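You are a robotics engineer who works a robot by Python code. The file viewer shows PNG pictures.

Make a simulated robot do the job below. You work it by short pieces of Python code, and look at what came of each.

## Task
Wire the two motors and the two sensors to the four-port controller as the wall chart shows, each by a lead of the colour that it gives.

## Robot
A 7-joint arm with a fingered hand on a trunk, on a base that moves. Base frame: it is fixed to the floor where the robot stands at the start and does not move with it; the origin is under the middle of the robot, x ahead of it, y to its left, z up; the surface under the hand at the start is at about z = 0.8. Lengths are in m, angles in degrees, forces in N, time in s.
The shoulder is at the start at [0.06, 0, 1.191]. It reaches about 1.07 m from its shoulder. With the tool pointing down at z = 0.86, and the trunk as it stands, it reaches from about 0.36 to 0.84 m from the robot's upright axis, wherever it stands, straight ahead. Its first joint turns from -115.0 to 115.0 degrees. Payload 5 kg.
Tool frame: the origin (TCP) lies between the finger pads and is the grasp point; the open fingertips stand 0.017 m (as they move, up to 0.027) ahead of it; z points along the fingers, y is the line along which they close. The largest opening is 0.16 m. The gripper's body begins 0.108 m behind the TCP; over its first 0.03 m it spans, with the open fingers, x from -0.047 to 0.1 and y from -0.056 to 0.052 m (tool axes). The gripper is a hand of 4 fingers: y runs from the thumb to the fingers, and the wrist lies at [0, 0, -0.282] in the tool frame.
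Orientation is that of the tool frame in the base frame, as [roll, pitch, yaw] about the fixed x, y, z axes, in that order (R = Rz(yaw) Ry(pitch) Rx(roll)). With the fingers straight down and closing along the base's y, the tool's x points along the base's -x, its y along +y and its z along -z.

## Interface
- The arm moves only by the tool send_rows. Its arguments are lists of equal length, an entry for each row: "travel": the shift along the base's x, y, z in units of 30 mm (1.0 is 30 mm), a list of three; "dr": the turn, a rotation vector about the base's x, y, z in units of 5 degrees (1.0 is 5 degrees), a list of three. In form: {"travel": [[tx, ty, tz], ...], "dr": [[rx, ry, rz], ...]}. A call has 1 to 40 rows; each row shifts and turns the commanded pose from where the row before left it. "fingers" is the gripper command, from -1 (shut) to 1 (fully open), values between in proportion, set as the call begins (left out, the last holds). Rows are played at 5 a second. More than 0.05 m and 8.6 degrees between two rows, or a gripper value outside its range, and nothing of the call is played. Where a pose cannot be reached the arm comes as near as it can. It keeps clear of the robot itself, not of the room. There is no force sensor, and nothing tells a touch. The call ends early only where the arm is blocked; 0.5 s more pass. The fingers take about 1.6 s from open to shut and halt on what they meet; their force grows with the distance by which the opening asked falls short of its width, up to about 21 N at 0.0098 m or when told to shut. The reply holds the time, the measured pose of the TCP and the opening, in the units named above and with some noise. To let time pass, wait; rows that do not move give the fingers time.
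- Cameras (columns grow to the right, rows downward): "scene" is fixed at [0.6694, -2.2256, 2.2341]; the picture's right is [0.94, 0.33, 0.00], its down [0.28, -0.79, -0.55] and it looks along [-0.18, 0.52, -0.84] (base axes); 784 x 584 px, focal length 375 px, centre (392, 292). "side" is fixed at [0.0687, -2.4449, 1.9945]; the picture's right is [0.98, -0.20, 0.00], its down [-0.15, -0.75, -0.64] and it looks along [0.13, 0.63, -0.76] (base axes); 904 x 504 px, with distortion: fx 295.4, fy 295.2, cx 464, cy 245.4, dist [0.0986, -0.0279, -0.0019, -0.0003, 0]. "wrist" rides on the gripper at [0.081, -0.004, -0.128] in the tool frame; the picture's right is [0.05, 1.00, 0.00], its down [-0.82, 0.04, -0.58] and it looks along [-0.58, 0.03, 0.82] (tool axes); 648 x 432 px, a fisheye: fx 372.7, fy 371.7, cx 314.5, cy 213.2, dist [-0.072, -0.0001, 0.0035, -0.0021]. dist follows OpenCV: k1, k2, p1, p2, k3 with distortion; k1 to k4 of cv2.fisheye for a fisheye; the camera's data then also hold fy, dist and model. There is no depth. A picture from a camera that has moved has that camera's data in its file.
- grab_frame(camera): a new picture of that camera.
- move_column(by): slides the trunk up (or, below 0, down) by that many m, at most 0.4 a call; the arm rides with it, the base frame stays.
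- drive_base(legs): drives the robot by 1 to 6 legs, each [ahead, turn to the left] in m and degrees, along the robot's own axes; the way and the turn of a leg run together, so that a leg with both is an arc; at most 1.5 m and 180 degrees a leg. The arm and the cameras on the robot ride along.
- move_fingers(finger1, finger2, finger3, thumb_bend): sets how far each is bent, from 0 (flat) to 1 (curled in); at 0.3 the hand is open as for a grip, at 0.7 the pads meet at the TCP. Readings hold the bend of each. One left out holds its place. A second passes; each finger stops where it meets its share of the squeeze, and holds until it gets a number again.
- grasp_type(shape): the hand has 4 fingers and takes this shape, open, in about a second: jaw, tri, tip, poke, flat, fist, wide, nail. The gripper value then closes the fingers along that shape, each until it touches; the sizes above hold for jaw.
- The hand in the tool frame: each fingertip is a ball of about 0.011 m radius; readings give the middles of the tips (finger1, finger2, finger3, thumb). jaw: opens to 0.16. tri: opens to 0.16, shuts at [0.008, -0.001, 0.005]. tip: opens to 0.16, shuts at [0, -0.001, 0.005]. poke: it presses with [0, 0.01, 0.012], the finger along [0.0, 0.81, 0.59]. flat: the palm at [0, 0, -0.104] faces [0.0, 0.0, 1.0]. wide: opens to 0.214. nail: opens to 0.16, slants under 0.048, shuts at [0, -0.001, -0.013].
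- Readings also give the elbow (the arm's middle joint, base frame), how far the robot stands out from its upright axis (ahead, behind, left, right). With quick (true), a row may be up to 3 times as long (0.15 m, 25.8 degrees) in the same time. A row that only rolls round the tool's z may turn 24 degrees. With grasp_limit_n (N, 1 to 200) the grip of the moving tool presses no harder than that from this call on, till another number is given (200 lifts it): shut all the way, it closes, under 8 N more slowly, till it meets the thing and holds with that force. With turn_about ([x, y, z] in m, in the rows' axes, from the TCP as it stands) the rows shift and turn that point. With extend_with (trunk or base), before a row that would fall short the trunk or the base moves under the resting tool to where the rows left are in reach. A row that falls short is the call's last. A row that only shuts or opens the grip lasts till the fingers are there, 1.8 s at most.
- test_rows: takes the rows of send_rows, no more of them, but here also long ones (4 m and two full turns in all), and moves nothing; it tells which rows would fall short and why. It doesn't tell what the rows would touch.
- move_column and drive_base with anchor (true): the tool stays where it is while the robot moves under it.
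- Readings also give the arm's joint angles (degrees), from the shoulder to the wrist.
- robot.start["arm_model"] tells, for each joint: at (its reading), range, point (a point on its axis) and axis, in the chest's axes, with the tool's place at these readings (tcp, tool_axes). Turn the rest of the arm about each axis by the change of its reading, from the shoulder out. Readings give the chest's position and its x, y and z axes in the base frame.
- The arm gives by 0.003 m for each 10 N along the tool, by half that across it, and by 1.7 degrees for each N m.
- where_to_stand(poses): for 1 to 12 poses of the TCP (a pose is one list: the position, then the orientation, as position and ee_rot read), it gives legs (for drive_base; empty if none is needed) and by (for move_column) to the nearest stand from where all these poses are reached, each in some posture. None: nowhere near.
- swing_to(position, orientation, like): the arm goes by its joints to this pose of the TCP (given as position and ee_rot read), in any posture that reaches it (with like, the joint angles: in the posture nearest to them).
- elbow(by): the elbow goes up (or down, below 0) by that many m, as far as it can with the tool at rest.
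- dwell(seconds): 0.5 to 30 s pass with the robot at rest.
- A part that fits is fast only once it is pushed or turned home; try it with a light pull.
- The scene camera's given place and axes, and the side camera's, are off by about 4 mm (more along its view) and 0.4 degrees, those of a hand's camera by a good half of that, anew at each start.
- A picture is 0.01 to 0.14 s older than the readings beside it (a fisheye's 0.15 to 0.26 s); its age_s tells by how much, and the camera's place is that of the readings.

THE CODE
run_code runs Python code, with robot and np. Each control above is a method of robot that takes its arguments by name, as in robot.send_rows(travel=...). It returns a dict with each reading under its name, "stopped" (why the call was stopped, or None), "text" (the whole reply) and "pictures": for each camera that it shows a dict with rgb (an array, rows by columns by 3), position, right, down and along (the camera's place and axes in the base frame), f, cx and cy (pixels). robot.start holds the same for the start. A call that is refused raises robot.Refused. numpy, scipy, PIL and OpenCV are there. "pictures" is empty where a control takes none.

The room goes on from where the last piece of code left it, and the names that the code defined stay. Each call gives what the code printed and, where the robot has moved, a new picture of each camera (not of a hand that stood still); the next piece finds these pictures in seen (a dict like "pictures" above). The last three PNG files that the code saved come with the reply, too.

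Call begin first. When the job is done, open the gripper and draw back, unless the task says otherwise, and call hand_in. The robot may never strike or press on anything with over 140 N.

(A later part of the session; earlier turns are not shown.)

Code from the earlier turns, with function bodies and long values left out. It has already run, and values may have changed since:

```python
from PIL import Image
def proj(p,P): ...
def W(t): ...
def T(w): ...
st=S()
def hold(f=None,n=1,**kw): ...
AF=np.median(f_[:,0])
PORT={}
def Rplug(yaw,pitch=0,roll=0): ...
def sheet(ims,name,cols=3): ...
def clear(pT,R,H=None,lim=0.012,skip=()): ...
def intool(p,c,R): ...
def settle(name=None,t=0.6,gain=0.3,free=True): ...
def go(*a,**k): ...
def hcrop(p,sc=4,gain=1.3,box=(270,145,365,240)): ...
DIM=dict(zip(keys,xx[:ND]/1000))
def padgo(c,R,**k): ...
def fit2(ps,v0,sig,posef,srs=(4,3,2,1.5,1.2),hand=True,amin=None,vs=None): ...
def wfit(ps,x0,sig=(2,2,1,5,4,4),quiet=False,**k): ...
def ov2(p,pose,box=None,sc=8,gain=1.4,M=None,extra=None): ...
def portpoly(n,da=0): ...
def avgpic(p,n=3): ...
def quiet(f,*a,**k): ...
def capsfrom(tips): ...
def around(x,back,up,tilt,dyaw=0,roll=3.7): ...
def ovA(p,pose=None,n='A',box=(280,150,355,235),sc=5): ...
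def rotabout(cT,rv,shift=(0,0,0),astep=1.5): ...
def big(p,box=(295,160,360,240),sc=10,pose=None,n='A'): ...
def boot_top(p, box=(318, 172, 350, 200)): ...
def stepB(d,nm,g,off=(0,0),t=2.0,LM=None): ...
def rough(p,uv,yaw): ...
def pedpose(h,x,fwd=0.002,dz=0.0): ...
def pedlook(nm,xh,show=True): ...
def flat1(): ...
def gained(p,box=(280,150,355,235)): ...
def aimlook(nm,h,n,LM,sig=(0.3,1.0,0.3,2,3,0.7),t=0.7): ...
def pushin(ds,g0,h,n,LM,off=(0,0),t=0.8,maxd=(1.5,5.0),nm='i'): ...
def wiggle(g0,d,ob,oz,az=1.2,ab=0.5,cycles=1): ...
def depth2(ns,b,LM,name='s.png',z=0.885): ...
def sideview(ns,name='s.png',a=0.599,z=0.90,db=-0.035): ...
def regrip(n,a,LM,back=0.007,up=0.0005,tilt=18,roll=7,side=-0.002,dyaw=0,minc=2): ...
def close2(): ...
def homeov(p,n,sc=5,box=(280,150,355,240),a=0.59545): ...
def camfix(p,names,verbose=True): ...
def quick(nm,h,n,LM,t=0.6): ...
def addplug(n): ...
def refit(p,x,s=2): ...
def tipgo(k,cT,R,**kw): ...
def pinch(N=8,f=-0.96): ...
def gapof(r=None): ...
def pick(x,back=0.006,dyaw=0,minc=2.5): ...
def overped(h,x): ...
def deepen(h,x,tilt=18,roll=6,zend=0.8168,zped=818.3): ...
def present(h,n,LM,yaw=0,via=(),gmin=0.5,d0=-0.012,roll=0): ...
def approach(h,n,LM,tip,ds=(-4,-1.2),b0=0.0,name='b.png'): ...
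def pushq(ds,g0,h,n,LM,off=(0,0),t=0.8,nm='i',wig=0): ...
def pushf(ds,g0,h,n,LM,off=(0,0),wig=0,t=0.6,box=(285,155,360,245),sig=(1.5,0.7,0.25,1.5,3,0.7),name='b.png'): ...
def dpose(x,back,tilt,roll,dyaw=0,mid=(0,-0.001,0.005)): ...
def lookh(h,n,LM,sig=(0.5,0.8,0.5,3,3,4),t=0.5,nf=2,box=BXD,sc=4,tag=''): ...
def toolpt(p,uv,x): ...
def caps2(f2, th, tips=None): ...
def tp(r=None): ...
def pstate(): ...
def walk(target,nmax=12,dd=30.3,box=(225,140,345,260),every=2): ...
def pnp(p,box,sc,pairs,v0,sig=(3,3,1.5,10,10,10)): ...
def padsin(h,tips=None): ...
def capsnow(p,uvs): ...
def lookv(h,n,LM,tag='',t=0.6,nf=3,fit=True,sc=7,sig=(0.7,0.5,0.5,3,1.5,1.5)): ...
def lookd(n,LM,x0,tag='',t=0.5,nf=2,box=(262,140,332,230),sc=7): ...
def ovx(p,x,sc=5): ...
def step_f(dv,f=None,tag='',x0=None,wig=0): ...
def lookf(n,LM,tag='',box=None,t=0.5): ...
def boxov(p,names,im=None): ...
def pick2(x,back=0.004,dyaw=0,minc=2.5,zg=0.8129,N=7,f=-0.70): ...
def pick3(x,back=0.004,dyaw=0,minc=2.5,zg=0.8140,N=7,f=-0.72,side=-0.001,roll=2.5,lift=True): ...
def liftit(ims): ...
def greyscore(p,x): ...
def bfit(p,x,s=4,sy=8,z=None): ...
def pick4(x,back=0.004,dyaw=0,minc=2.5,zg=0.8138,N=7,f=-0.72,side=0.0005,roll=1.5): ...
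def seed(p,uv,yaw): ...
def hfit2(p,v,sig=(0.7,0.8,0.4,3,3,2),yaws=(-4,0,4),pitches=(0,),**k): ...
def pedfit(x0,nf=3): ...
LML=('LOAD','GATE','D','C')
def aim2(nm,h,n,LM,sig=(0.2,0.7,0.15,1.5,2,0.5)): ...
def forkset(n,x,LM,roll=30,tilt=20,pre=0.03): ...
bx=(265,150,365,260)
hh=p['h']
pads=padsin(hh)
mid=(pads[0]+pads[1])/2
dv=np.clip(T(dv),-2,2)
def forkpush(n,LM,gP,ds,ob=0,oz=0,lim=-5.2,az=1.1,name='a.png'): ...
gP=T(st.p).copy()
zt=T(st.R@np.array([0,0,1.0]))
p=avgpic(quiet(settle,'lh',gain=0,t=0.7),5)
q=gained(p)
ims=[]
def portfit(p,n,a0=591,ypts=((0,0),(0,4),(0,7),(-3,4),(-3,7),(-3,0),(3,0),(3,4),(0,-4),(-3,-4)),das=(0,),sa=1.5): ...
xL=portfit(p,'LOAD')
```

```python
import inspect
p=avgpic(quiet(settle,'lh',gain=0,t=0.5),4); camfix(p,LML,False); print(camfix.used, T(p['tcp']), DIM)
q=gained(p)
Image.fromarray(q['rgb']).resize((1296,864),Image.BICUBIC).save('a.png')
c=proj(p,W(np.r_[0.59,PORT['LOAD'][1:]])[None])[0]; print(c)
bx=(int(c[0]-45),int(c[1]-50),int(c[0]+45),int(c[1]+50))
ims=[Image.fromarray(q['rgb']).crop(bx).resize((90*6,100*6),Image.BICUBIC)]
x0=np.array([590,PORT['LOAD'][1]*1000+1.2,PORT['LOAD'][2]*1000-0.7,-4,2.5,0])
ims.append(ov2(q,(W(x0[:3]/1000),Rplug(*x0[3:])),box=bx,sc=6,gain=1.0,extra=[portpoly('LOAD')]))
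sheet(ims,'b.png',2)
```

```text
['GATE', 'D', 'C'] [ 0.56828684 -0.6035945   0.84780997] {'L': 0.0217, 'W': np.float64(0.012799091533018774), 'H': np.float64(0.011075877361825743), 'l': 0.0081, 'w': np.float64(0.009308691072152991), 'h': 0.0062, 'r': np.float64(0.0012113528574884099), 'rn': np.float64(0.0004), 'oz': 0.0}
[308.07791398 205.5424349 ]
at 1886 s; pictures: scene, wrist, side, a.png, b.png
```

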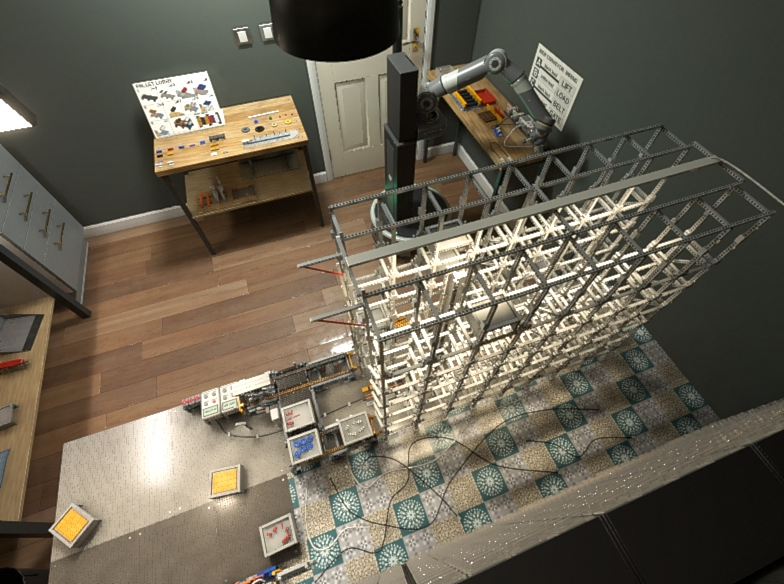

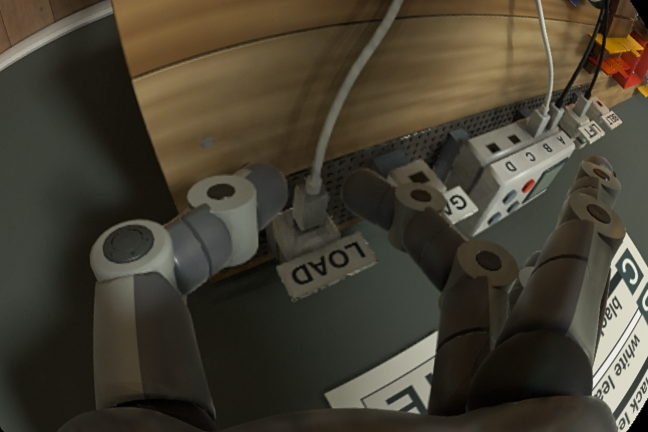

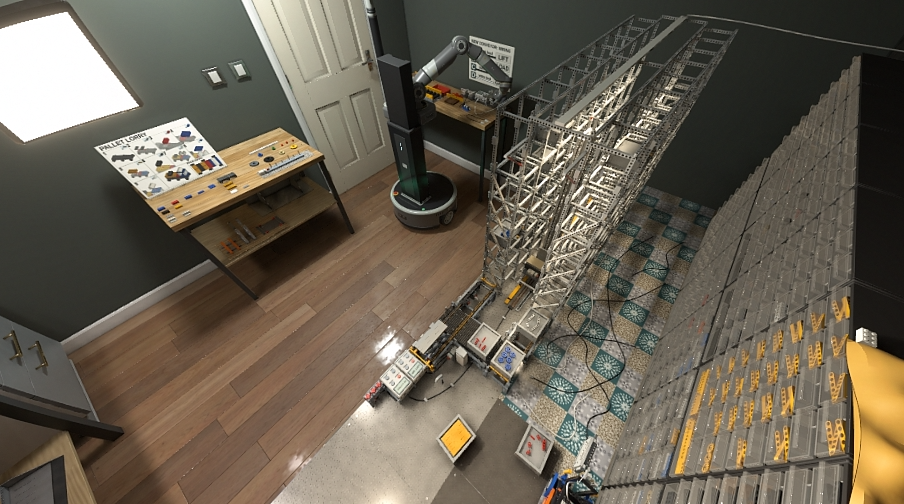

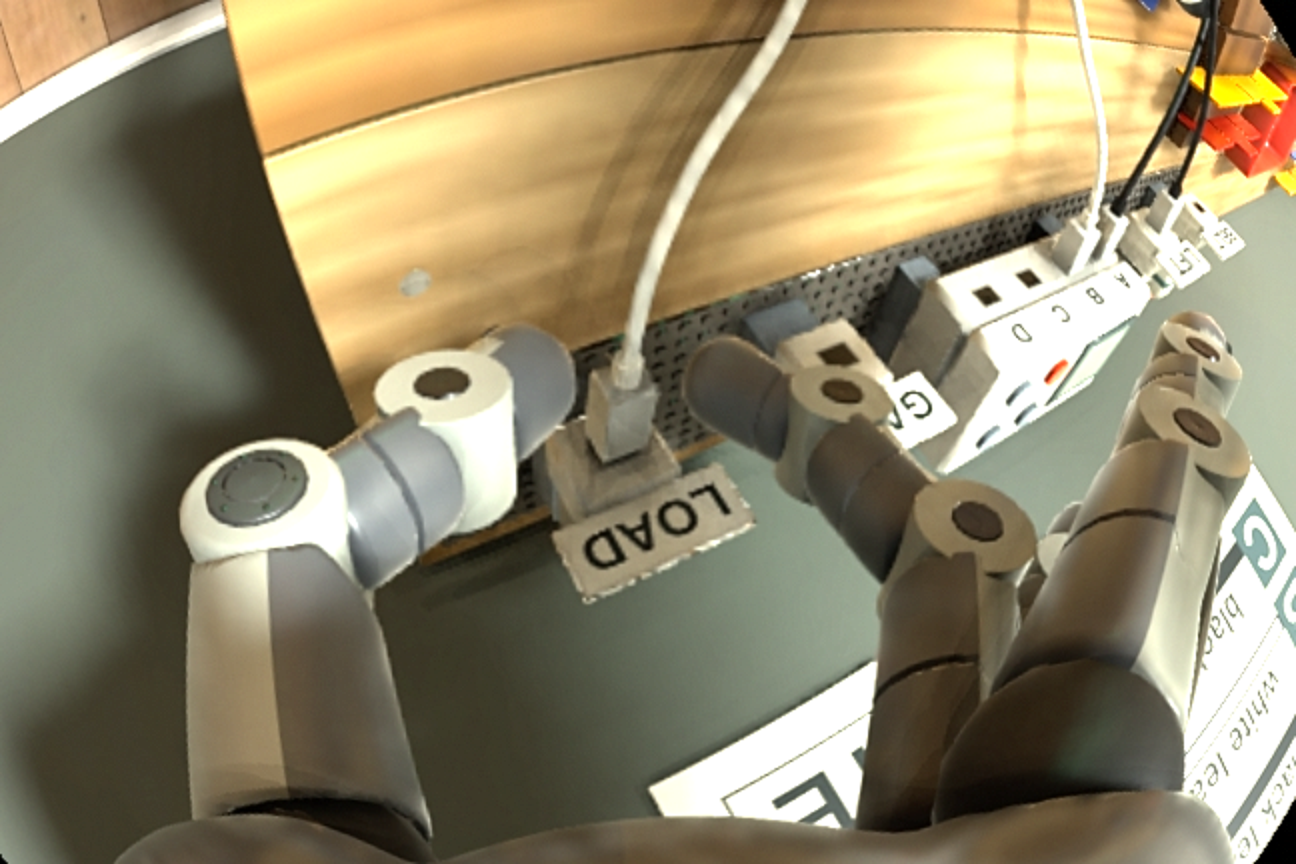

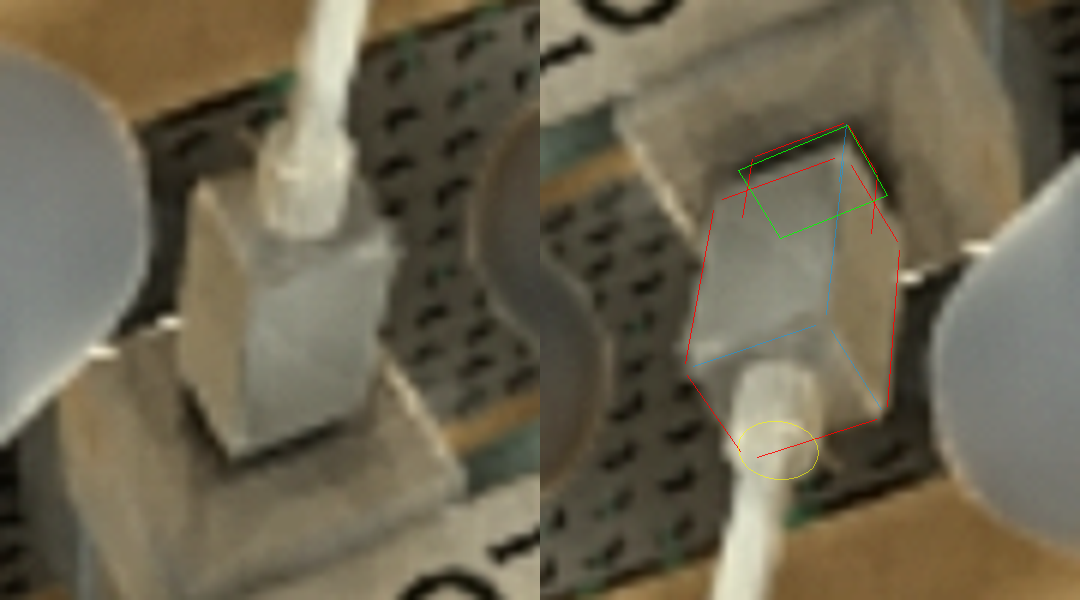

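```python
xL=wfit([q],x0,sig=(1.0,0.4,0.4,1.5,1.5,2.5),amin=AF-0.001,srs=(2,1.5,1.2))
print('tip',np.round((T(W(xL[:3]/1000)+Rplug(*xL[3:])@np.array([0.01895,0,0]))-PORT['LOAD'])*1000,1))
ov2(q,(W(xL[:3]/1000),Rplug(*xL[3:])),box=bx,sc=6,gain=1.0,extra=[portpoly('LOAD')]).save('b.png')
t=np.array(st.last['fingertips']); tc=t.copy(); tc[1]=[0,0.017,0.005]; tc[3]=[0,-0.019,0.004]; tc[0]=[0.03,0.128,-0.016]; tc[2]=[-0.03,0.128,-0.016]
for tilt in (15,20,25):
  for roll in (6,12,18):
    for dy in (0,10):
        c,Rh=around([595.4,PORT['LOAD'][1]*1000,PORT['LOAD'][2]*1000,0,0,0],0.007,0.0005,tilt,roll=roll,dyaw=dy); g=c-T(Rh@np.array([0,0,0.005]))
        print(tilt,roll,dy,clear(g,Rh,capsfrom(tc),lim=0.006))
```

```text
world abz,yaw,pitch,roll [ 590.24 -599.67  837.47   -5.52    3.69   -1.45] sd [0.47 0.17 0.27 0.46 0.6  1.48] n 41 med 0.25
tip [ 2.8 -0.9  1.1]
15 6 0 {'f3/ctrl': -1.7, 'f3/buttons': 2.6, 'th/LOAD': 5.8}
15 6 10 {'th/LOAD': 2.6, 'th/LOADlab': 4.7}
15 12 0 {'th/LOAD': 5.8}
15 12 10 {'th/LOAD': 2.5, 'th/LOADlab': 5.3}
15 18 0 {'th/LOAD': 5.7}
15 18 10 {'th/LOAD': 2.5}
20 6 0 {'f3/ctrl': 0.2, 'f3/buttons': 5.0, 'th/LOAD': 5.9}
20 6 10 {'th/LOAD': 2.7, 'th/LOADlab': 5.8}
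20 12 0 {'th/LOAD': 5.8}
20 12 10 {'th/LOAD': 2.6}
20 18 0 {'th/LOAD': 5.7}
20 18 10 {'th/LOAD': 2.6}
25 6 0 {'f3/ctrl': 1.9, 'th/LOAD': 6.0}
25 6 10 {'th/LOAD': 2.7}
25 12 0 {'th/LOAD': 5.9}
25 12 10 {'th/LOAD': 2.7}
25 18 0 {'th/LOAD': 5.8}
25 18 10 {'th/LOAD': 2.7}
at 1886 s; pictures: b.png
```

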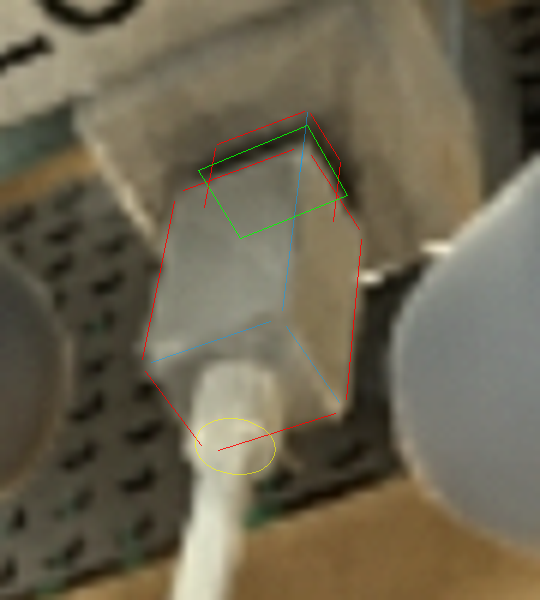

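```python
p0=regrip('LOAD',590.2,LML,back=0.007,up=0.0002,tilt=20,roll=12,side=-0.0012)
print(tp(), *padsin(intool(p0,W(xL[:3]/1000),Rplug(*xL[3:]))))
q=gained(p0); xL2=wfit([q],xL,sig=(1.0,0.4,0.4,1.5,1.5,2.5),amin=AF-0.001,srs=(2,1.5,1.2))
ov2(q,(W(xL2[:3]/1000),Rplug(*xL2[3:])),box=(255,140,375,260),sc=6,gain=1.0,extra=[portpoly('LOAD')]).save('b.png')
```

```text
err [ 1.4  -1.6  -1.53] true-cmd [-1.41  1.61  1.52] dev [-1.2  1.1  0.9]
err [-0.91 -1.18  0.48] true-cmd [-0.51  2.78  1.05] dev [-0.5  2.3  0.3]
f2 [22.7  5.9] th [-23.9   3.5] dist 46.7 ang 2.9 bend [0.0, 0.64, 0.02, 0.64] [-7.3 20.6  4.9] [ -4.2 -25.1  -4. ]
world abz,yaw,pitch,roll [ 589.94 -599.35  837.93   -6.06    4.24   -3.68] sd [0.45 0.1  0.3  0.35 0.64 1.16] n 43 med 0.2
at 1891 s; pictures: scene, wrist, side, b.png
```

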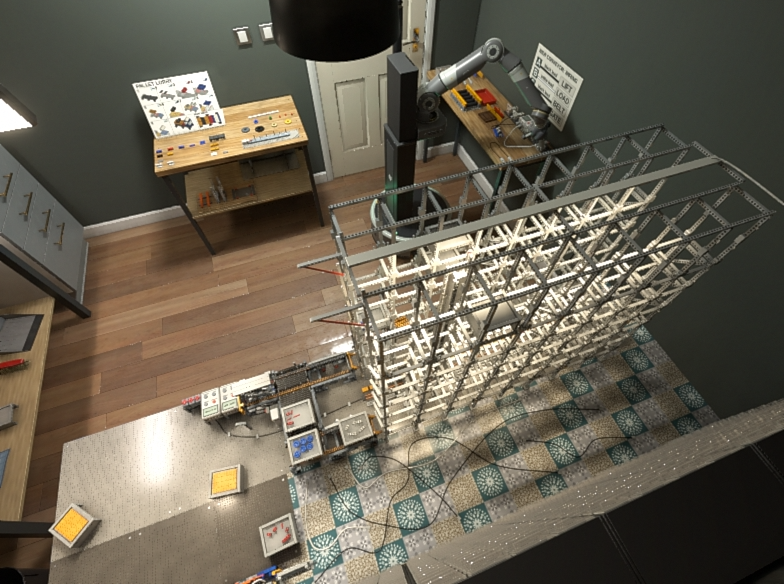

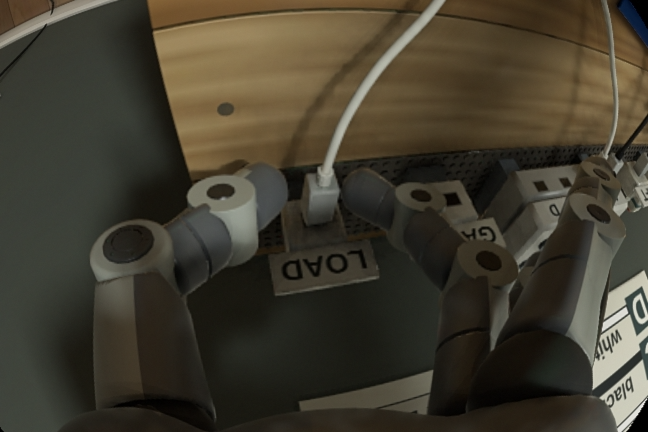

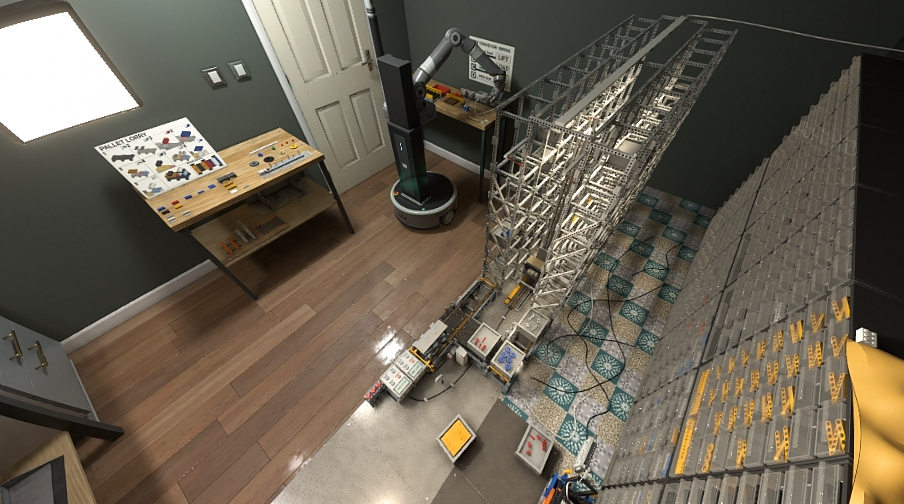

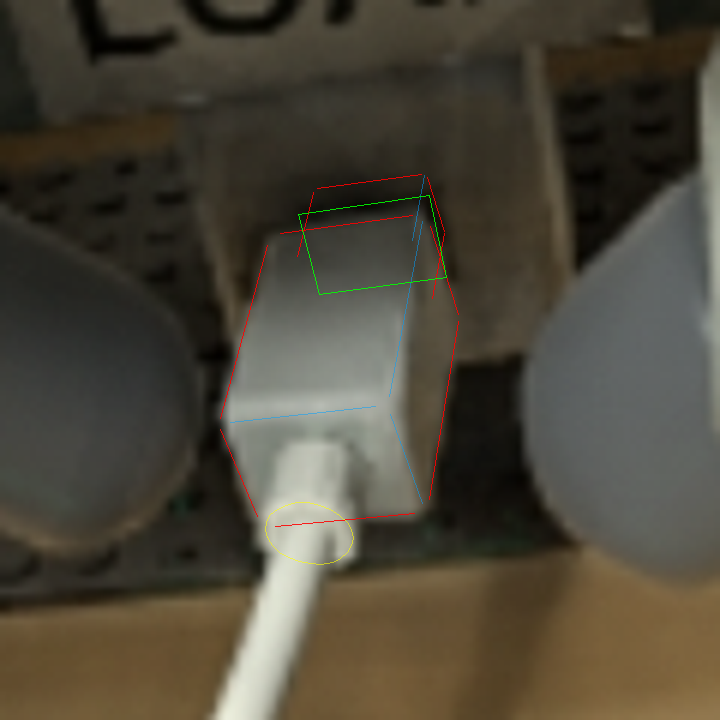

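```python
xs=np.array([590.2,PORT['LOAD'][1]*1000,PORT['LOAD'][2]*1000,0,0,0]); c,Rh=around(xs,0.007,0.0,20,roll=10); c=c+[0,-0.0008,0]
padgo(c+T(st.p-p0['tcp'])*0.5,Rh,step=0.002,minc=2)
for k in range(3):
    p0=avgpic(quiet(settle,'q0',gain=0),2); camfix(p0,LML,False); e=c-T(p0['tcp']+p0['Rt']@np.array([0,0,0.005])); print('err',np.round(e*1000,2),'true-cmd',np.round(T(p0['tcp']-st.p)*1000,2),'dev',np.round(p0['dev'],1),camfix.used)
    if np.abs(e).max()<0.0007: break
    go(T(st.p)+np.clip(e*0.7,-0.002,0.002),step=0.002)
print(*padsin(intool(p0,W(xL[:3]/1000),Rplug(*xL[3:]))))
```

```text
clear {'f3/GATElab': 5.8}
err [-0.09 -0.2  -0.06] true-cmd [0.29 2.17 0.34] dev [0.2 2.4 0.5] ['D']
[-8.1 20.6  4.6] [ -4.9 -25.4  -2.8]
at 1892 s; pictures: scene, wrist, side
```

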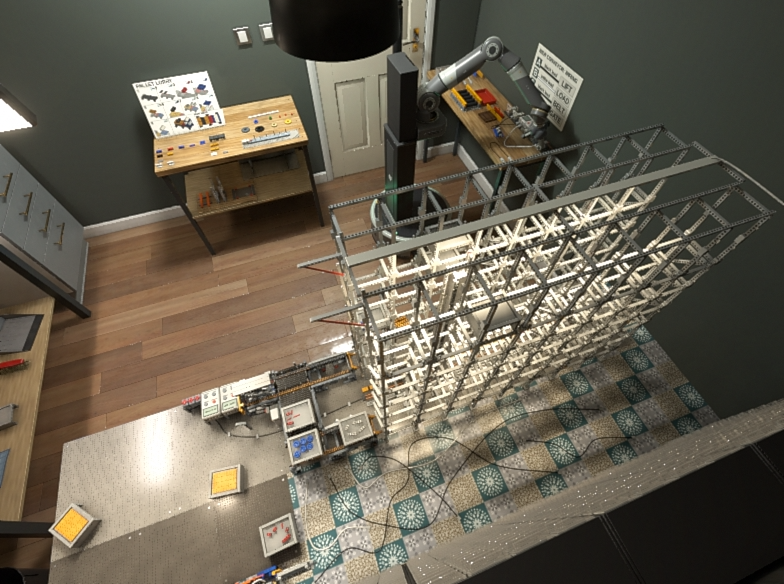

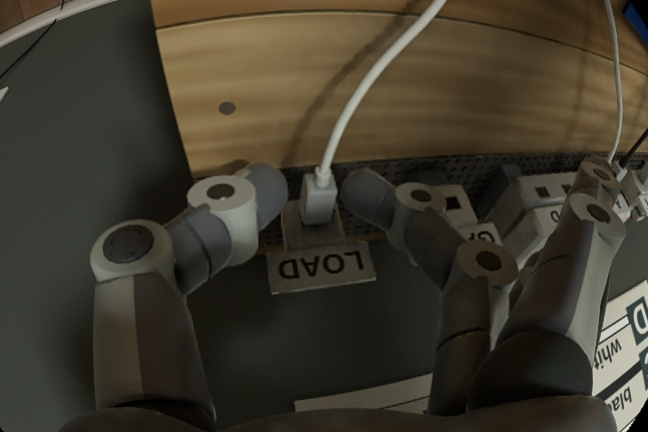

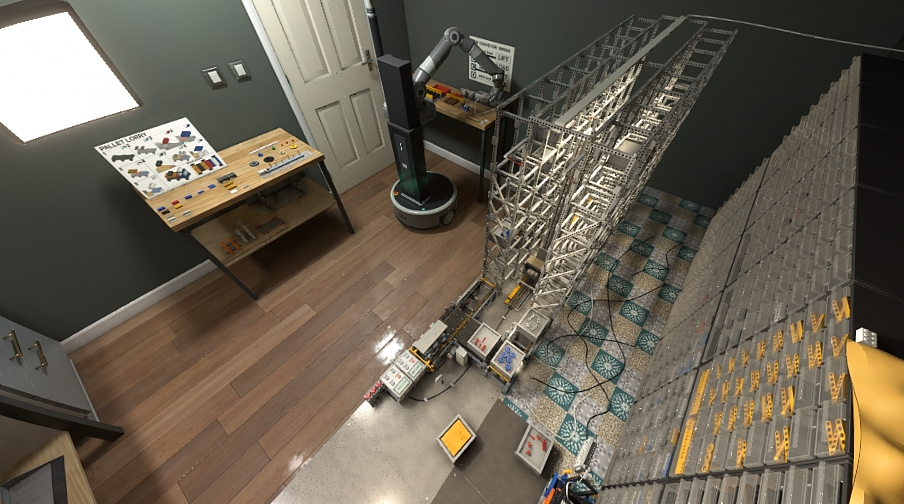

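```python
st.p=p0['tcp'].copy()
pinch(9)
p1=avgpic(quiet(settle,'q1',gain=0),3); camfix(p1,LML,False); print(camfix.used,'give',np.round(T(p1['tcp']-st.p)*1000,1),tp())
q=gained(p1); x1=portfit(p1,'LOAD',a0=590.2,ypts=((0,0),(0,3),(-3,3),(-3,0),(3,0),(0,-3)))
hL=intool(p1,W(x1[:3]/1000),Rplug(*x1[3:])); print(*padsin(hL))
ov2(q,(W(x1[:3]/1000),Rplug(*x1[3:])),box=(255,140,375,260),sc=6,gain=1.0,extra=[portpoly('LOAD')]).save('b.png')
```

```text
w 0.0103 bend [0.12, 0.68, 0.12, 0.68] tips [[0.0307, 0.114, -0.0052], [0.0001, 0.0148, 0.0056], [-0.0302, 0.1118, -0.0032], [0.0001, -0.0159, 0.004]] None
w 0.1248 bend [0.05, 0.67, 0.11, 0.68] tips [[0.0299, 0.1198, -0.0115], [-0.0001, 0.016, 0.0059], [-0.0297, 0.1117, -0.0036], [-0.0006, -0.0148, 0.0032]] None
['GATE'] give [-0.1 -0.1  0.3] f2 [16.   5.9] th [-14.8   3.2] dist 30.9 ang 5.0 bend [0.08, 0.67, 0.1, 0.68]
  s 92 [ 591.3 -601.6  837.8    5.9    0.6    0.2] tip [3.8 1.  0.4]
  s 85 [ 589.7 -599.9  837.7   -3.6    3.2    1.2] tip [ 2.3 -0.5  1.1]
  s 76 [ 590.6 -599.8  837.2   -3.7    3.9    1. ] tip [ 3.2 -0.4  0.8]
[-5.9 17.3  2.2] [ -9.6 -13.3  -0.5]
at 1901 s; pictures: scene, wrist, side, b.png
```

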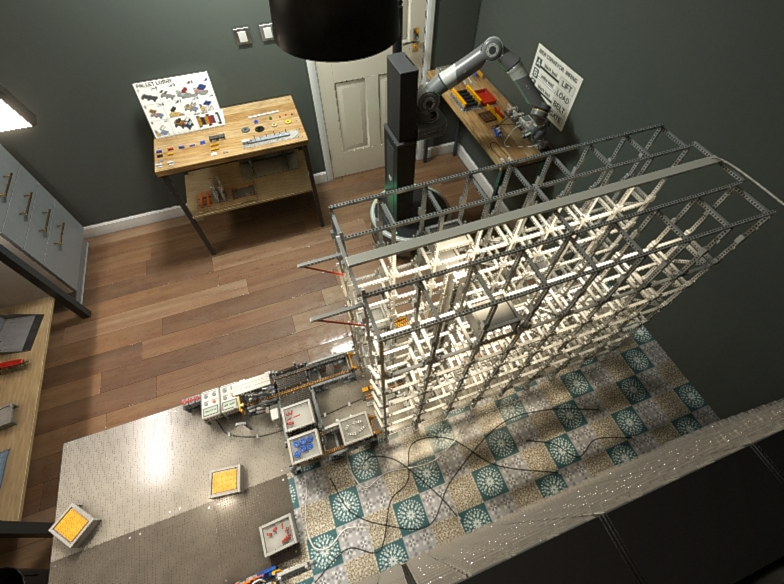

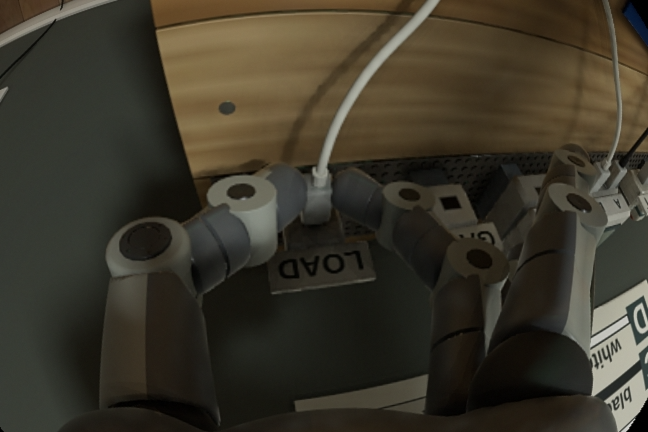

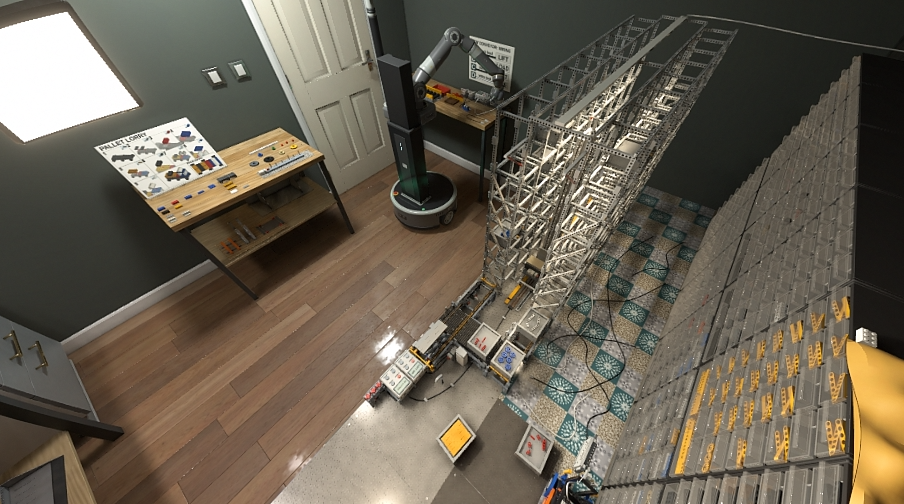

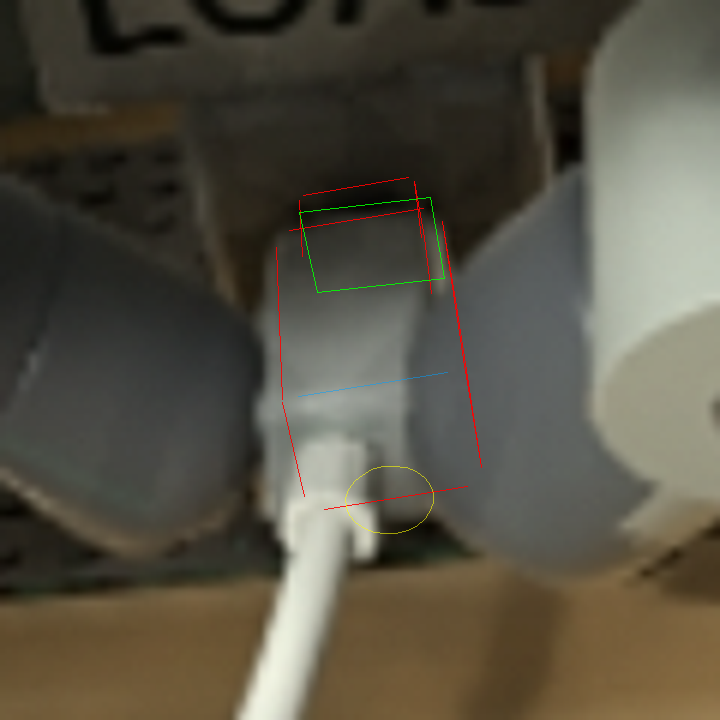

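```python
x1=wfit([q],[589.9,-599.9,837.4,-3.6,2.0,0],sig=(0.7,0.3,0.3,1,1.2,1.5),amin=AF-0.001,srs=(1.5,1.2))
hL=intool(p1,W(x1[:3]/1000),Rplug(*x1[3:])); print(*padsin(hL))
flat1(); flat1()
g0=T(st.p).copy()
hL2=pushf([1.0,2.0,3.0,4.0],g0,hL,'LOAD',LML,off=(-0.5,0),wig=1.2,box=(280,150,360,250))
```

```text
world abz,yaw,pitch,roll [ 589.89 -599.91  837.5    -3.59    2.85    0.31] sd [0.38 0.1  0.25 0.44 0.86 1.35] n 20 med 0.17
[-7.1 14.6  2.8] [ -5.8 -16.2   0.1]
w 0.111 bend [0.16, 0.67, 0.09, 0.68] tips [[0.0304, 0.1071, -0.0012], [0.0, 0.0167, 0.005], [-0.03, 0.1153, -0.0055], [-0.0006, -0.0148, 0.0032]] None
w 0.1272 bend [0.03, 0.67, 0.07, 0.68] tips [[0.03, 0.1231, -0.0137], [0.0, 0.0167, 0.005], [-0.0295, 0.1179, -0.0075], [-0.0006, -0.0148, 0.0032]] None
1.0 give [-1.3  0.5  1.6] tip(h) [ 2.3 -0.4  2.1] tip(fit) [ 2.3 -0.7  2.1] ypr [-5.8  2.3  0.3] h [-6.2  1.3  7.9] gap 7.5
2.0 give [-1.5  0.5  0.8] tip(h) [ 3.2 -0.4  1.2] tip(fit) [ 3.1 -0.1  1.6] ypr [-5.2  3.4  0.4] h [-6.1  1.6  7.9] gap 7.5
3.0 give [-2.4  0.   0.7] tip(h) [ 3.2 -0.8  1.2] tip(fit) [ 3.1 -0.3  1.6] ypr [-4.7  3.3  0.3] h [-6.1  1.8  7.9] gap 6.5
4.0 give [-2.9  0.3  0.9] tip(h) [ 3.7 -0.6  1.4] tip(fit) [ 3.3 -0.2  1.2] ypr [-5.1  2.1  0.3] h [-5.7  1.7  7.9] gap 6.5
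at 1924 s; pictures: scene, wrist, side, b.png
```

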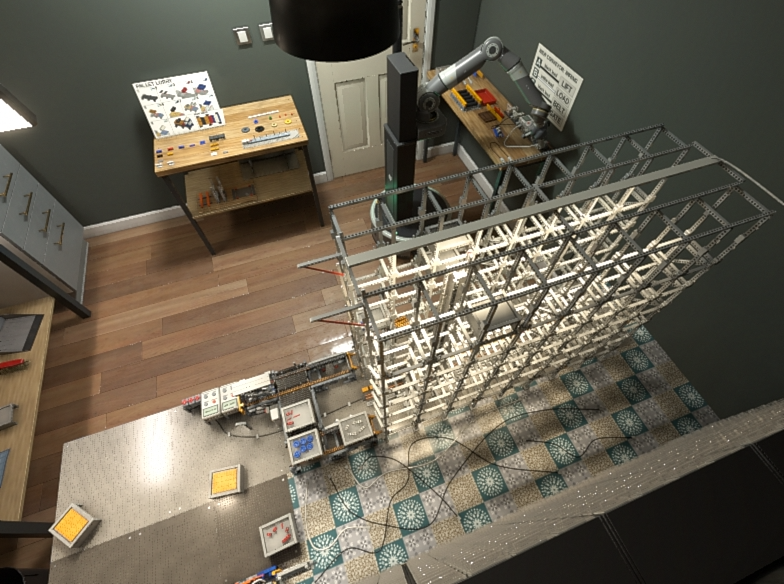

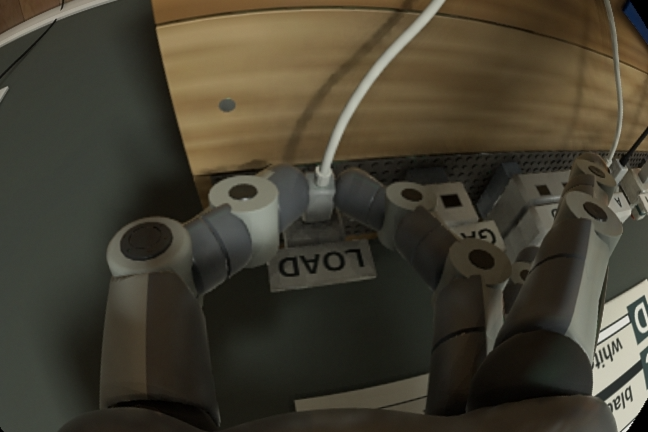

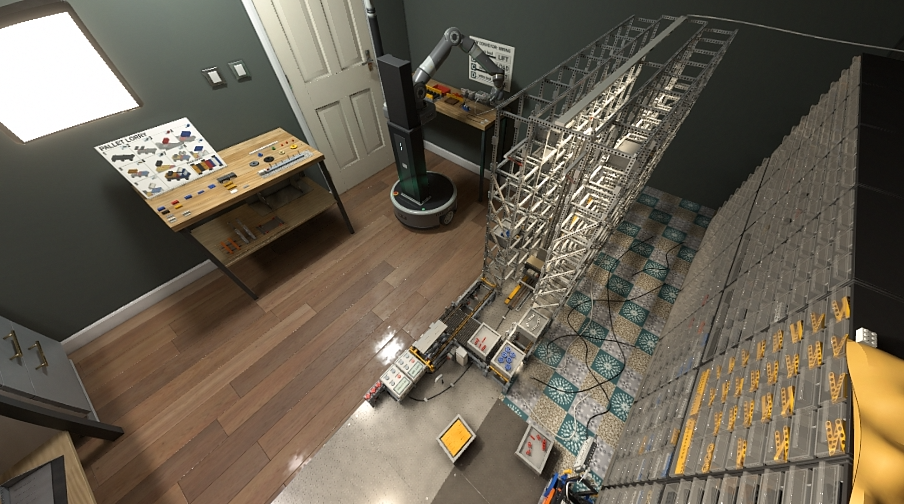

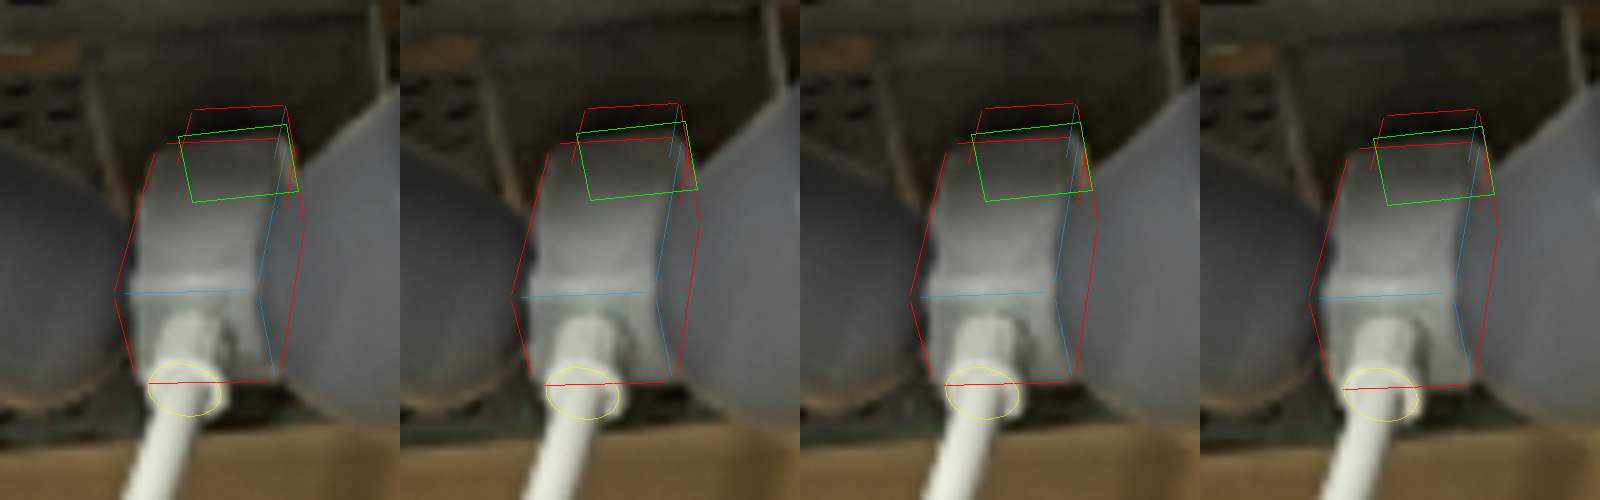

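```python
hL2=pushf([3.5,4.0],g0,hL2,'LOAD',LML,off=(-2.2,0.6),wig=1.3,box=(280,150,360,250),name='a.png')
hL2=pushf([4.5,5.0],g0,hL2,'LOAD',LML,off=(-2.7,0.6),wig=1.3,box=(280,150,360,250))
```

```text
3.5 give [-1.9  0.2  1.4] tip(h) [ 3.7 -1.9  2.4] tip(fit) [ 3.3 -0.7  1.5] ypr [-3.1 -0.1  0.1] h [-5.1  2.3  7.9] gap 7.1
4.0 give [-1.8 -0.6  0.8] tip(h) [ 4.4 -2.8  1.8] tip(fit) [ 4.  -0.5  1.5] ypr [-1.2  1.4  0.3] h [-5.2  2.7  7.8] gap 7.1
4.5 give [-2.3  0.   1.1] tip(h) [ 4.  -0.4  1.8] tip(fit) [ 3.6 -0.5  1.3] ypr [-1.5  0.3  0.2] h [-4.7  2.7  7.8] gap 7.1
5.0 give [-1.4 -0.2  0.8] tip(h) [ 5.3 -0.5  1.5] tip(fit) [ 4.4 -0.5  1. ] ypr [-1.9  0.8  0.4] h [-4.2  3.   7.9] gap 7.1
at 1936 s; pictures: scene, wrist, side, a.png, b.png
```

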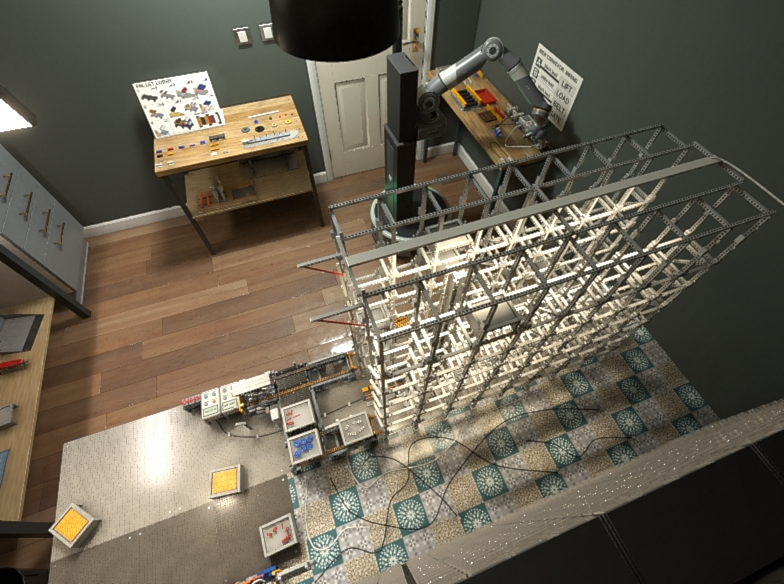

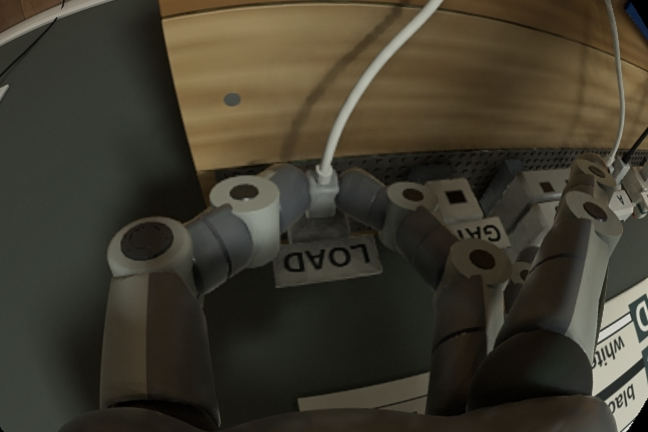

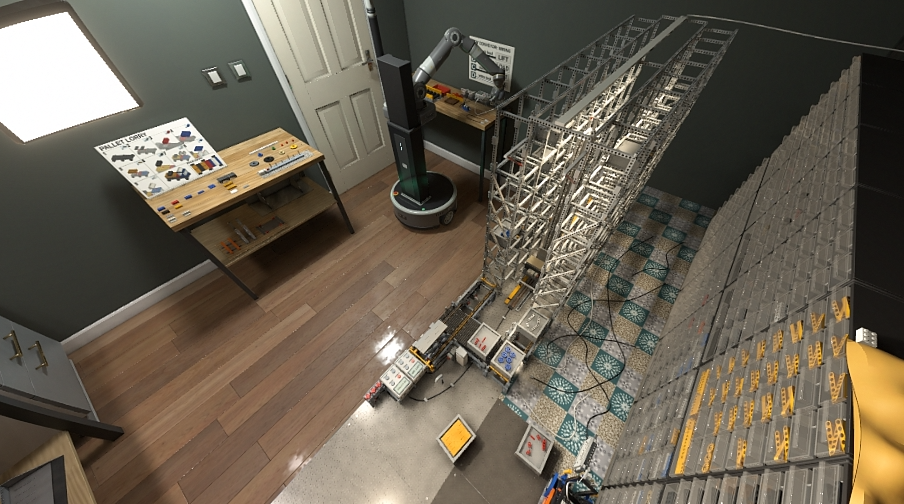

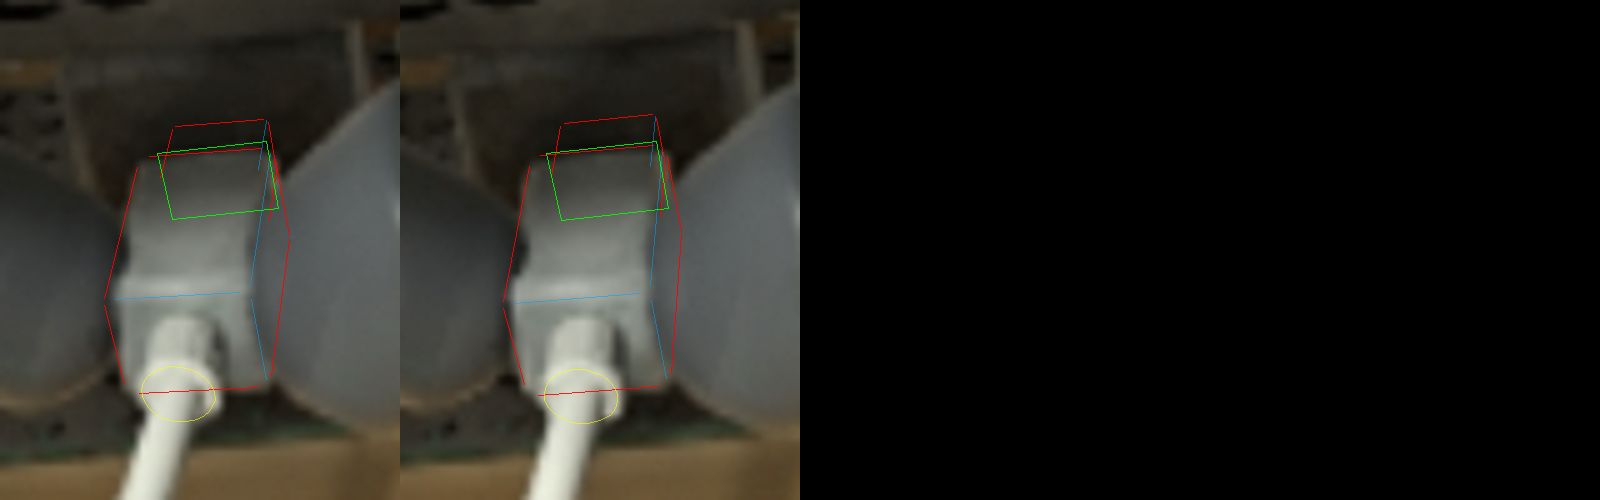

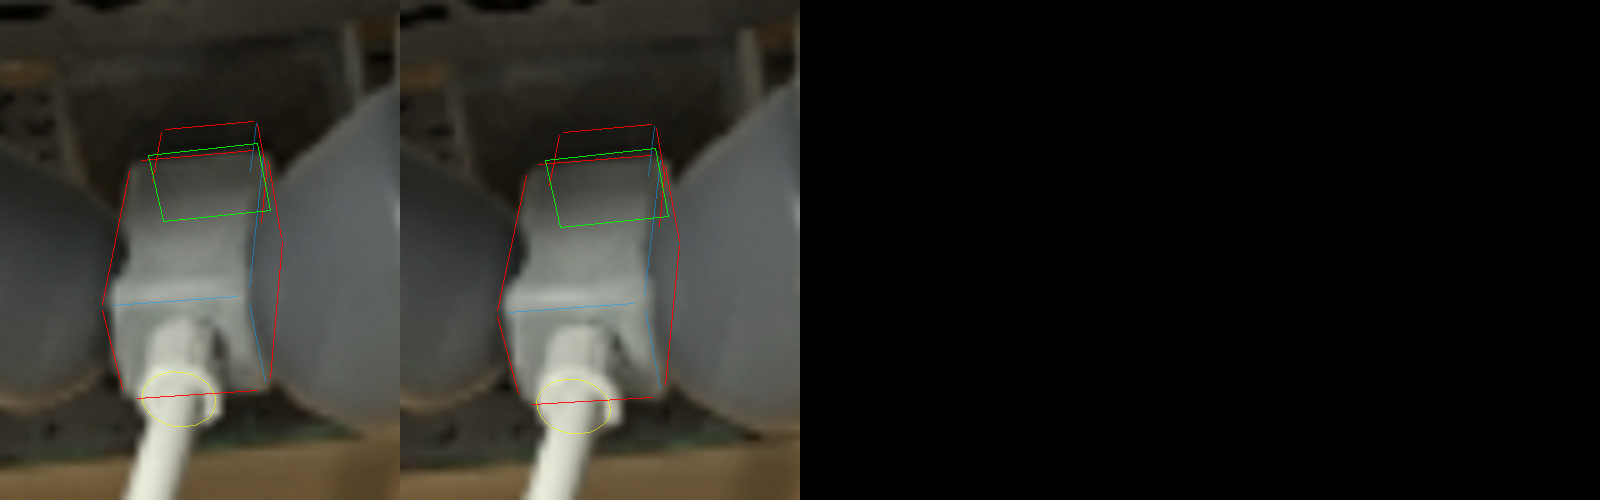

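```python
hL2=pushf([5.7,6.4,7.1,7.8],g0,hL2,'LOAD',LML,off=(-2.9,0.6),wig=1.4,box=(280,150,360,250))
```

```text
5.7 give [-1.6  0.   0.3] tip(h) [ 4.9 -0.5  0.5] tip(fit) [ 4.8 -0.5  0.9] ypr [-2.   1.9  0.4] h [-4.1  2.9  7.8] gap 7.1
6.4 give [-1.8  0.1  0.3] tip(h) [ 5.4 -0.4  0.4] tip(fit) [ 5.  -0.3  0.4] ypr [-1.6  1.3  0.3] h [-3.7  3.   7.9] gap 7.1
7.1 give [-1.1  0.2  0.4] tip(h) [ 6.8 -0.3  0.6] tip(fit) [ 5.8 -0.2  0.4] ypr [-2.   1.3  0.4] h [-3.   3.   7.9] gap 7.8
7.8 give [-1.4  0.1  0.5] tip(h) [ 7.3 -0.4  0.7] tip(fit) [ 6.1 -0.3  0.3] ypr [-1.9  1.   0.3] h [-2.9  3.   7.9] gap 7.8
at 1950 s; pictures: scene, wrist, side, b.png
```

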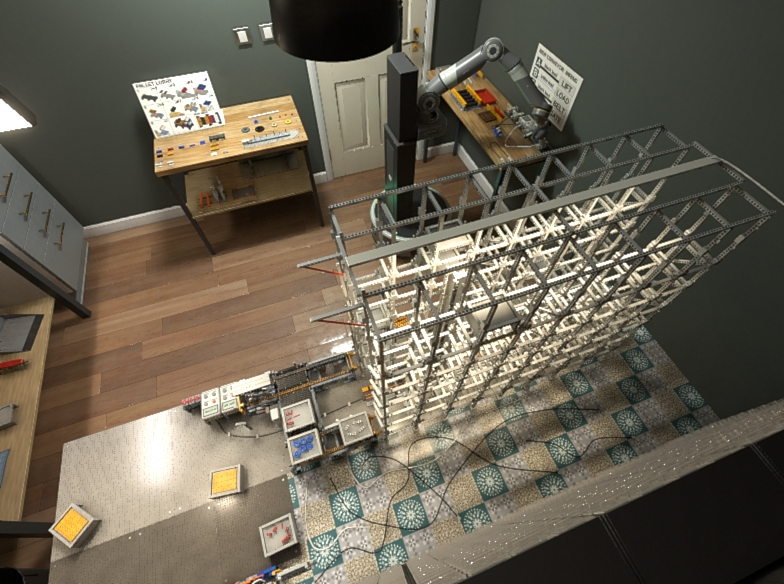

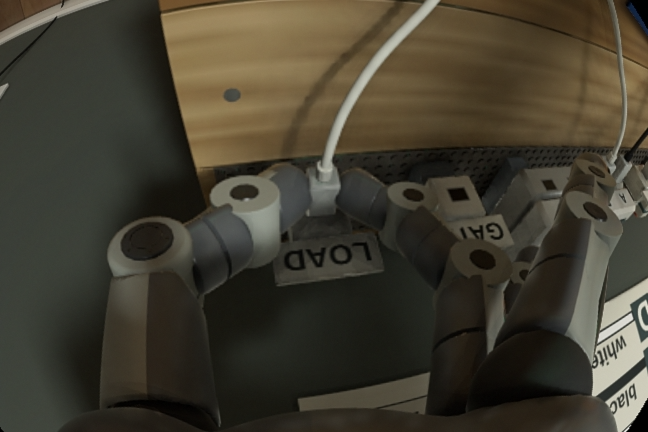

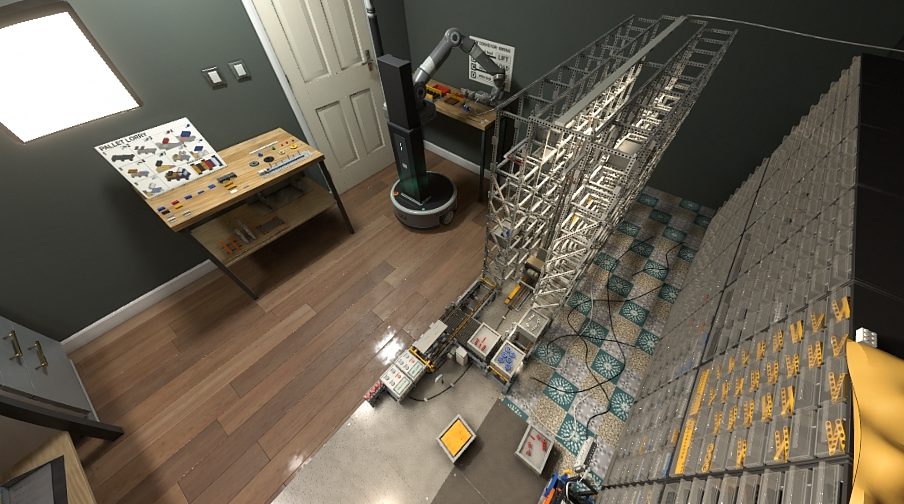

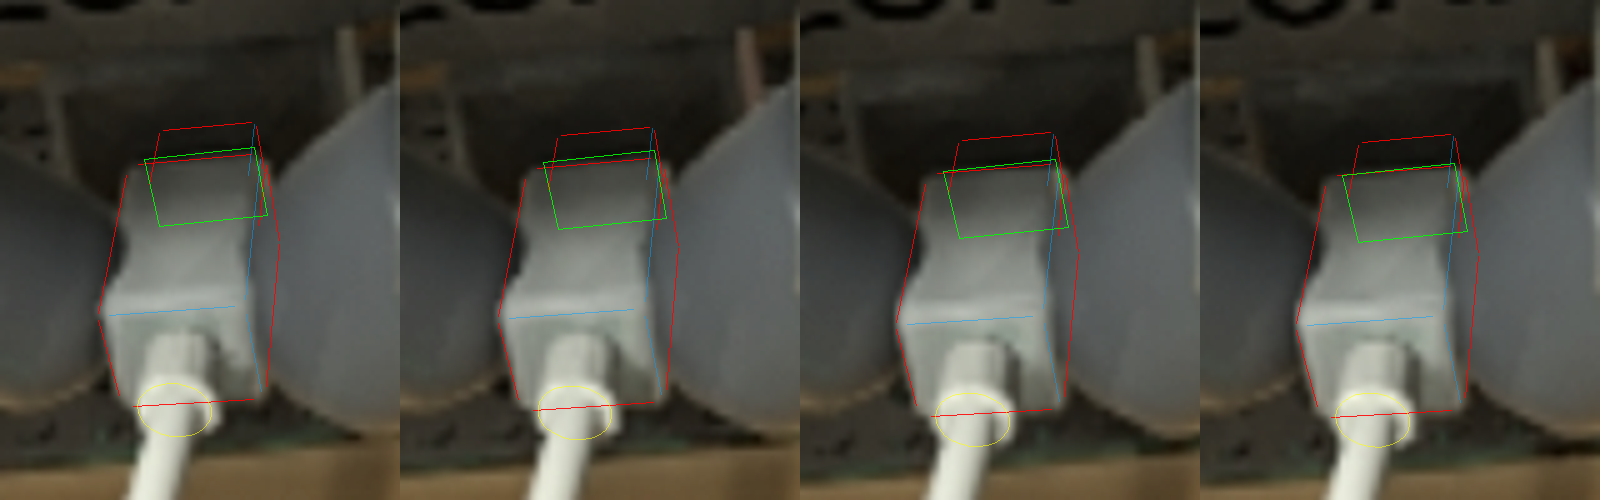

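```python
go(g0+np.array([6.4,-2.9,0.9])/1000,step=0.001)
hold(-0.80,2,grasp_limit_n=200); print(tp())
go(g0+np.array([2.2,-2.6,0.9])/1000,step=0.002)
p0=avgpic(quiet(settle,'q0',gain=0),2); camfix(p0,LML,False); q=gained(p0)
x1=wfit([q],[593.5,-600.5,837.6,-1,1,0],sig=(1.0,0.4,0.3,1.5,1.2,1.5),amin=AF-0.001,srs=(2,1.5,1.2))
print(tp(),*padsin(intool(p0,W(x1[:3]/1000),Rplug(*x1[3:]))),np.round(T(p0['tcp']-st.p)*1000,1))
ov2(q,(W(x1[:3]/1000),Rplug(*x1[3:])),box=(270,150,370,250),sc=6,gain=1.0,extra=[portpoly('LOAD')]).save('b.png')
```

```text
f2 [20.6  5.5] th [-15.8   2.8] dist 36.5 ang 4.2 bend [0.02, 0.65, 0.1, 0.67]
world abz,yaw,pitch,roll [ 593.02 -600.25  837.7    -1.78    1.34   -0.32] sd [0.39 0.1  0.26 0.43 0.61 1.16] n 29 med 0.14
f2 [19.   5.4] th [-15.8   2.8] dist 34.9 ang 4.3 bend [0.02, 0.66, 0.08, 0.67] [-8.2 15.8  4.2] [ -7.8 -18.9   0.4] [0.1 0.4 0.3]
at 1953 s; pictures: scene, wrist, side, b.png
```

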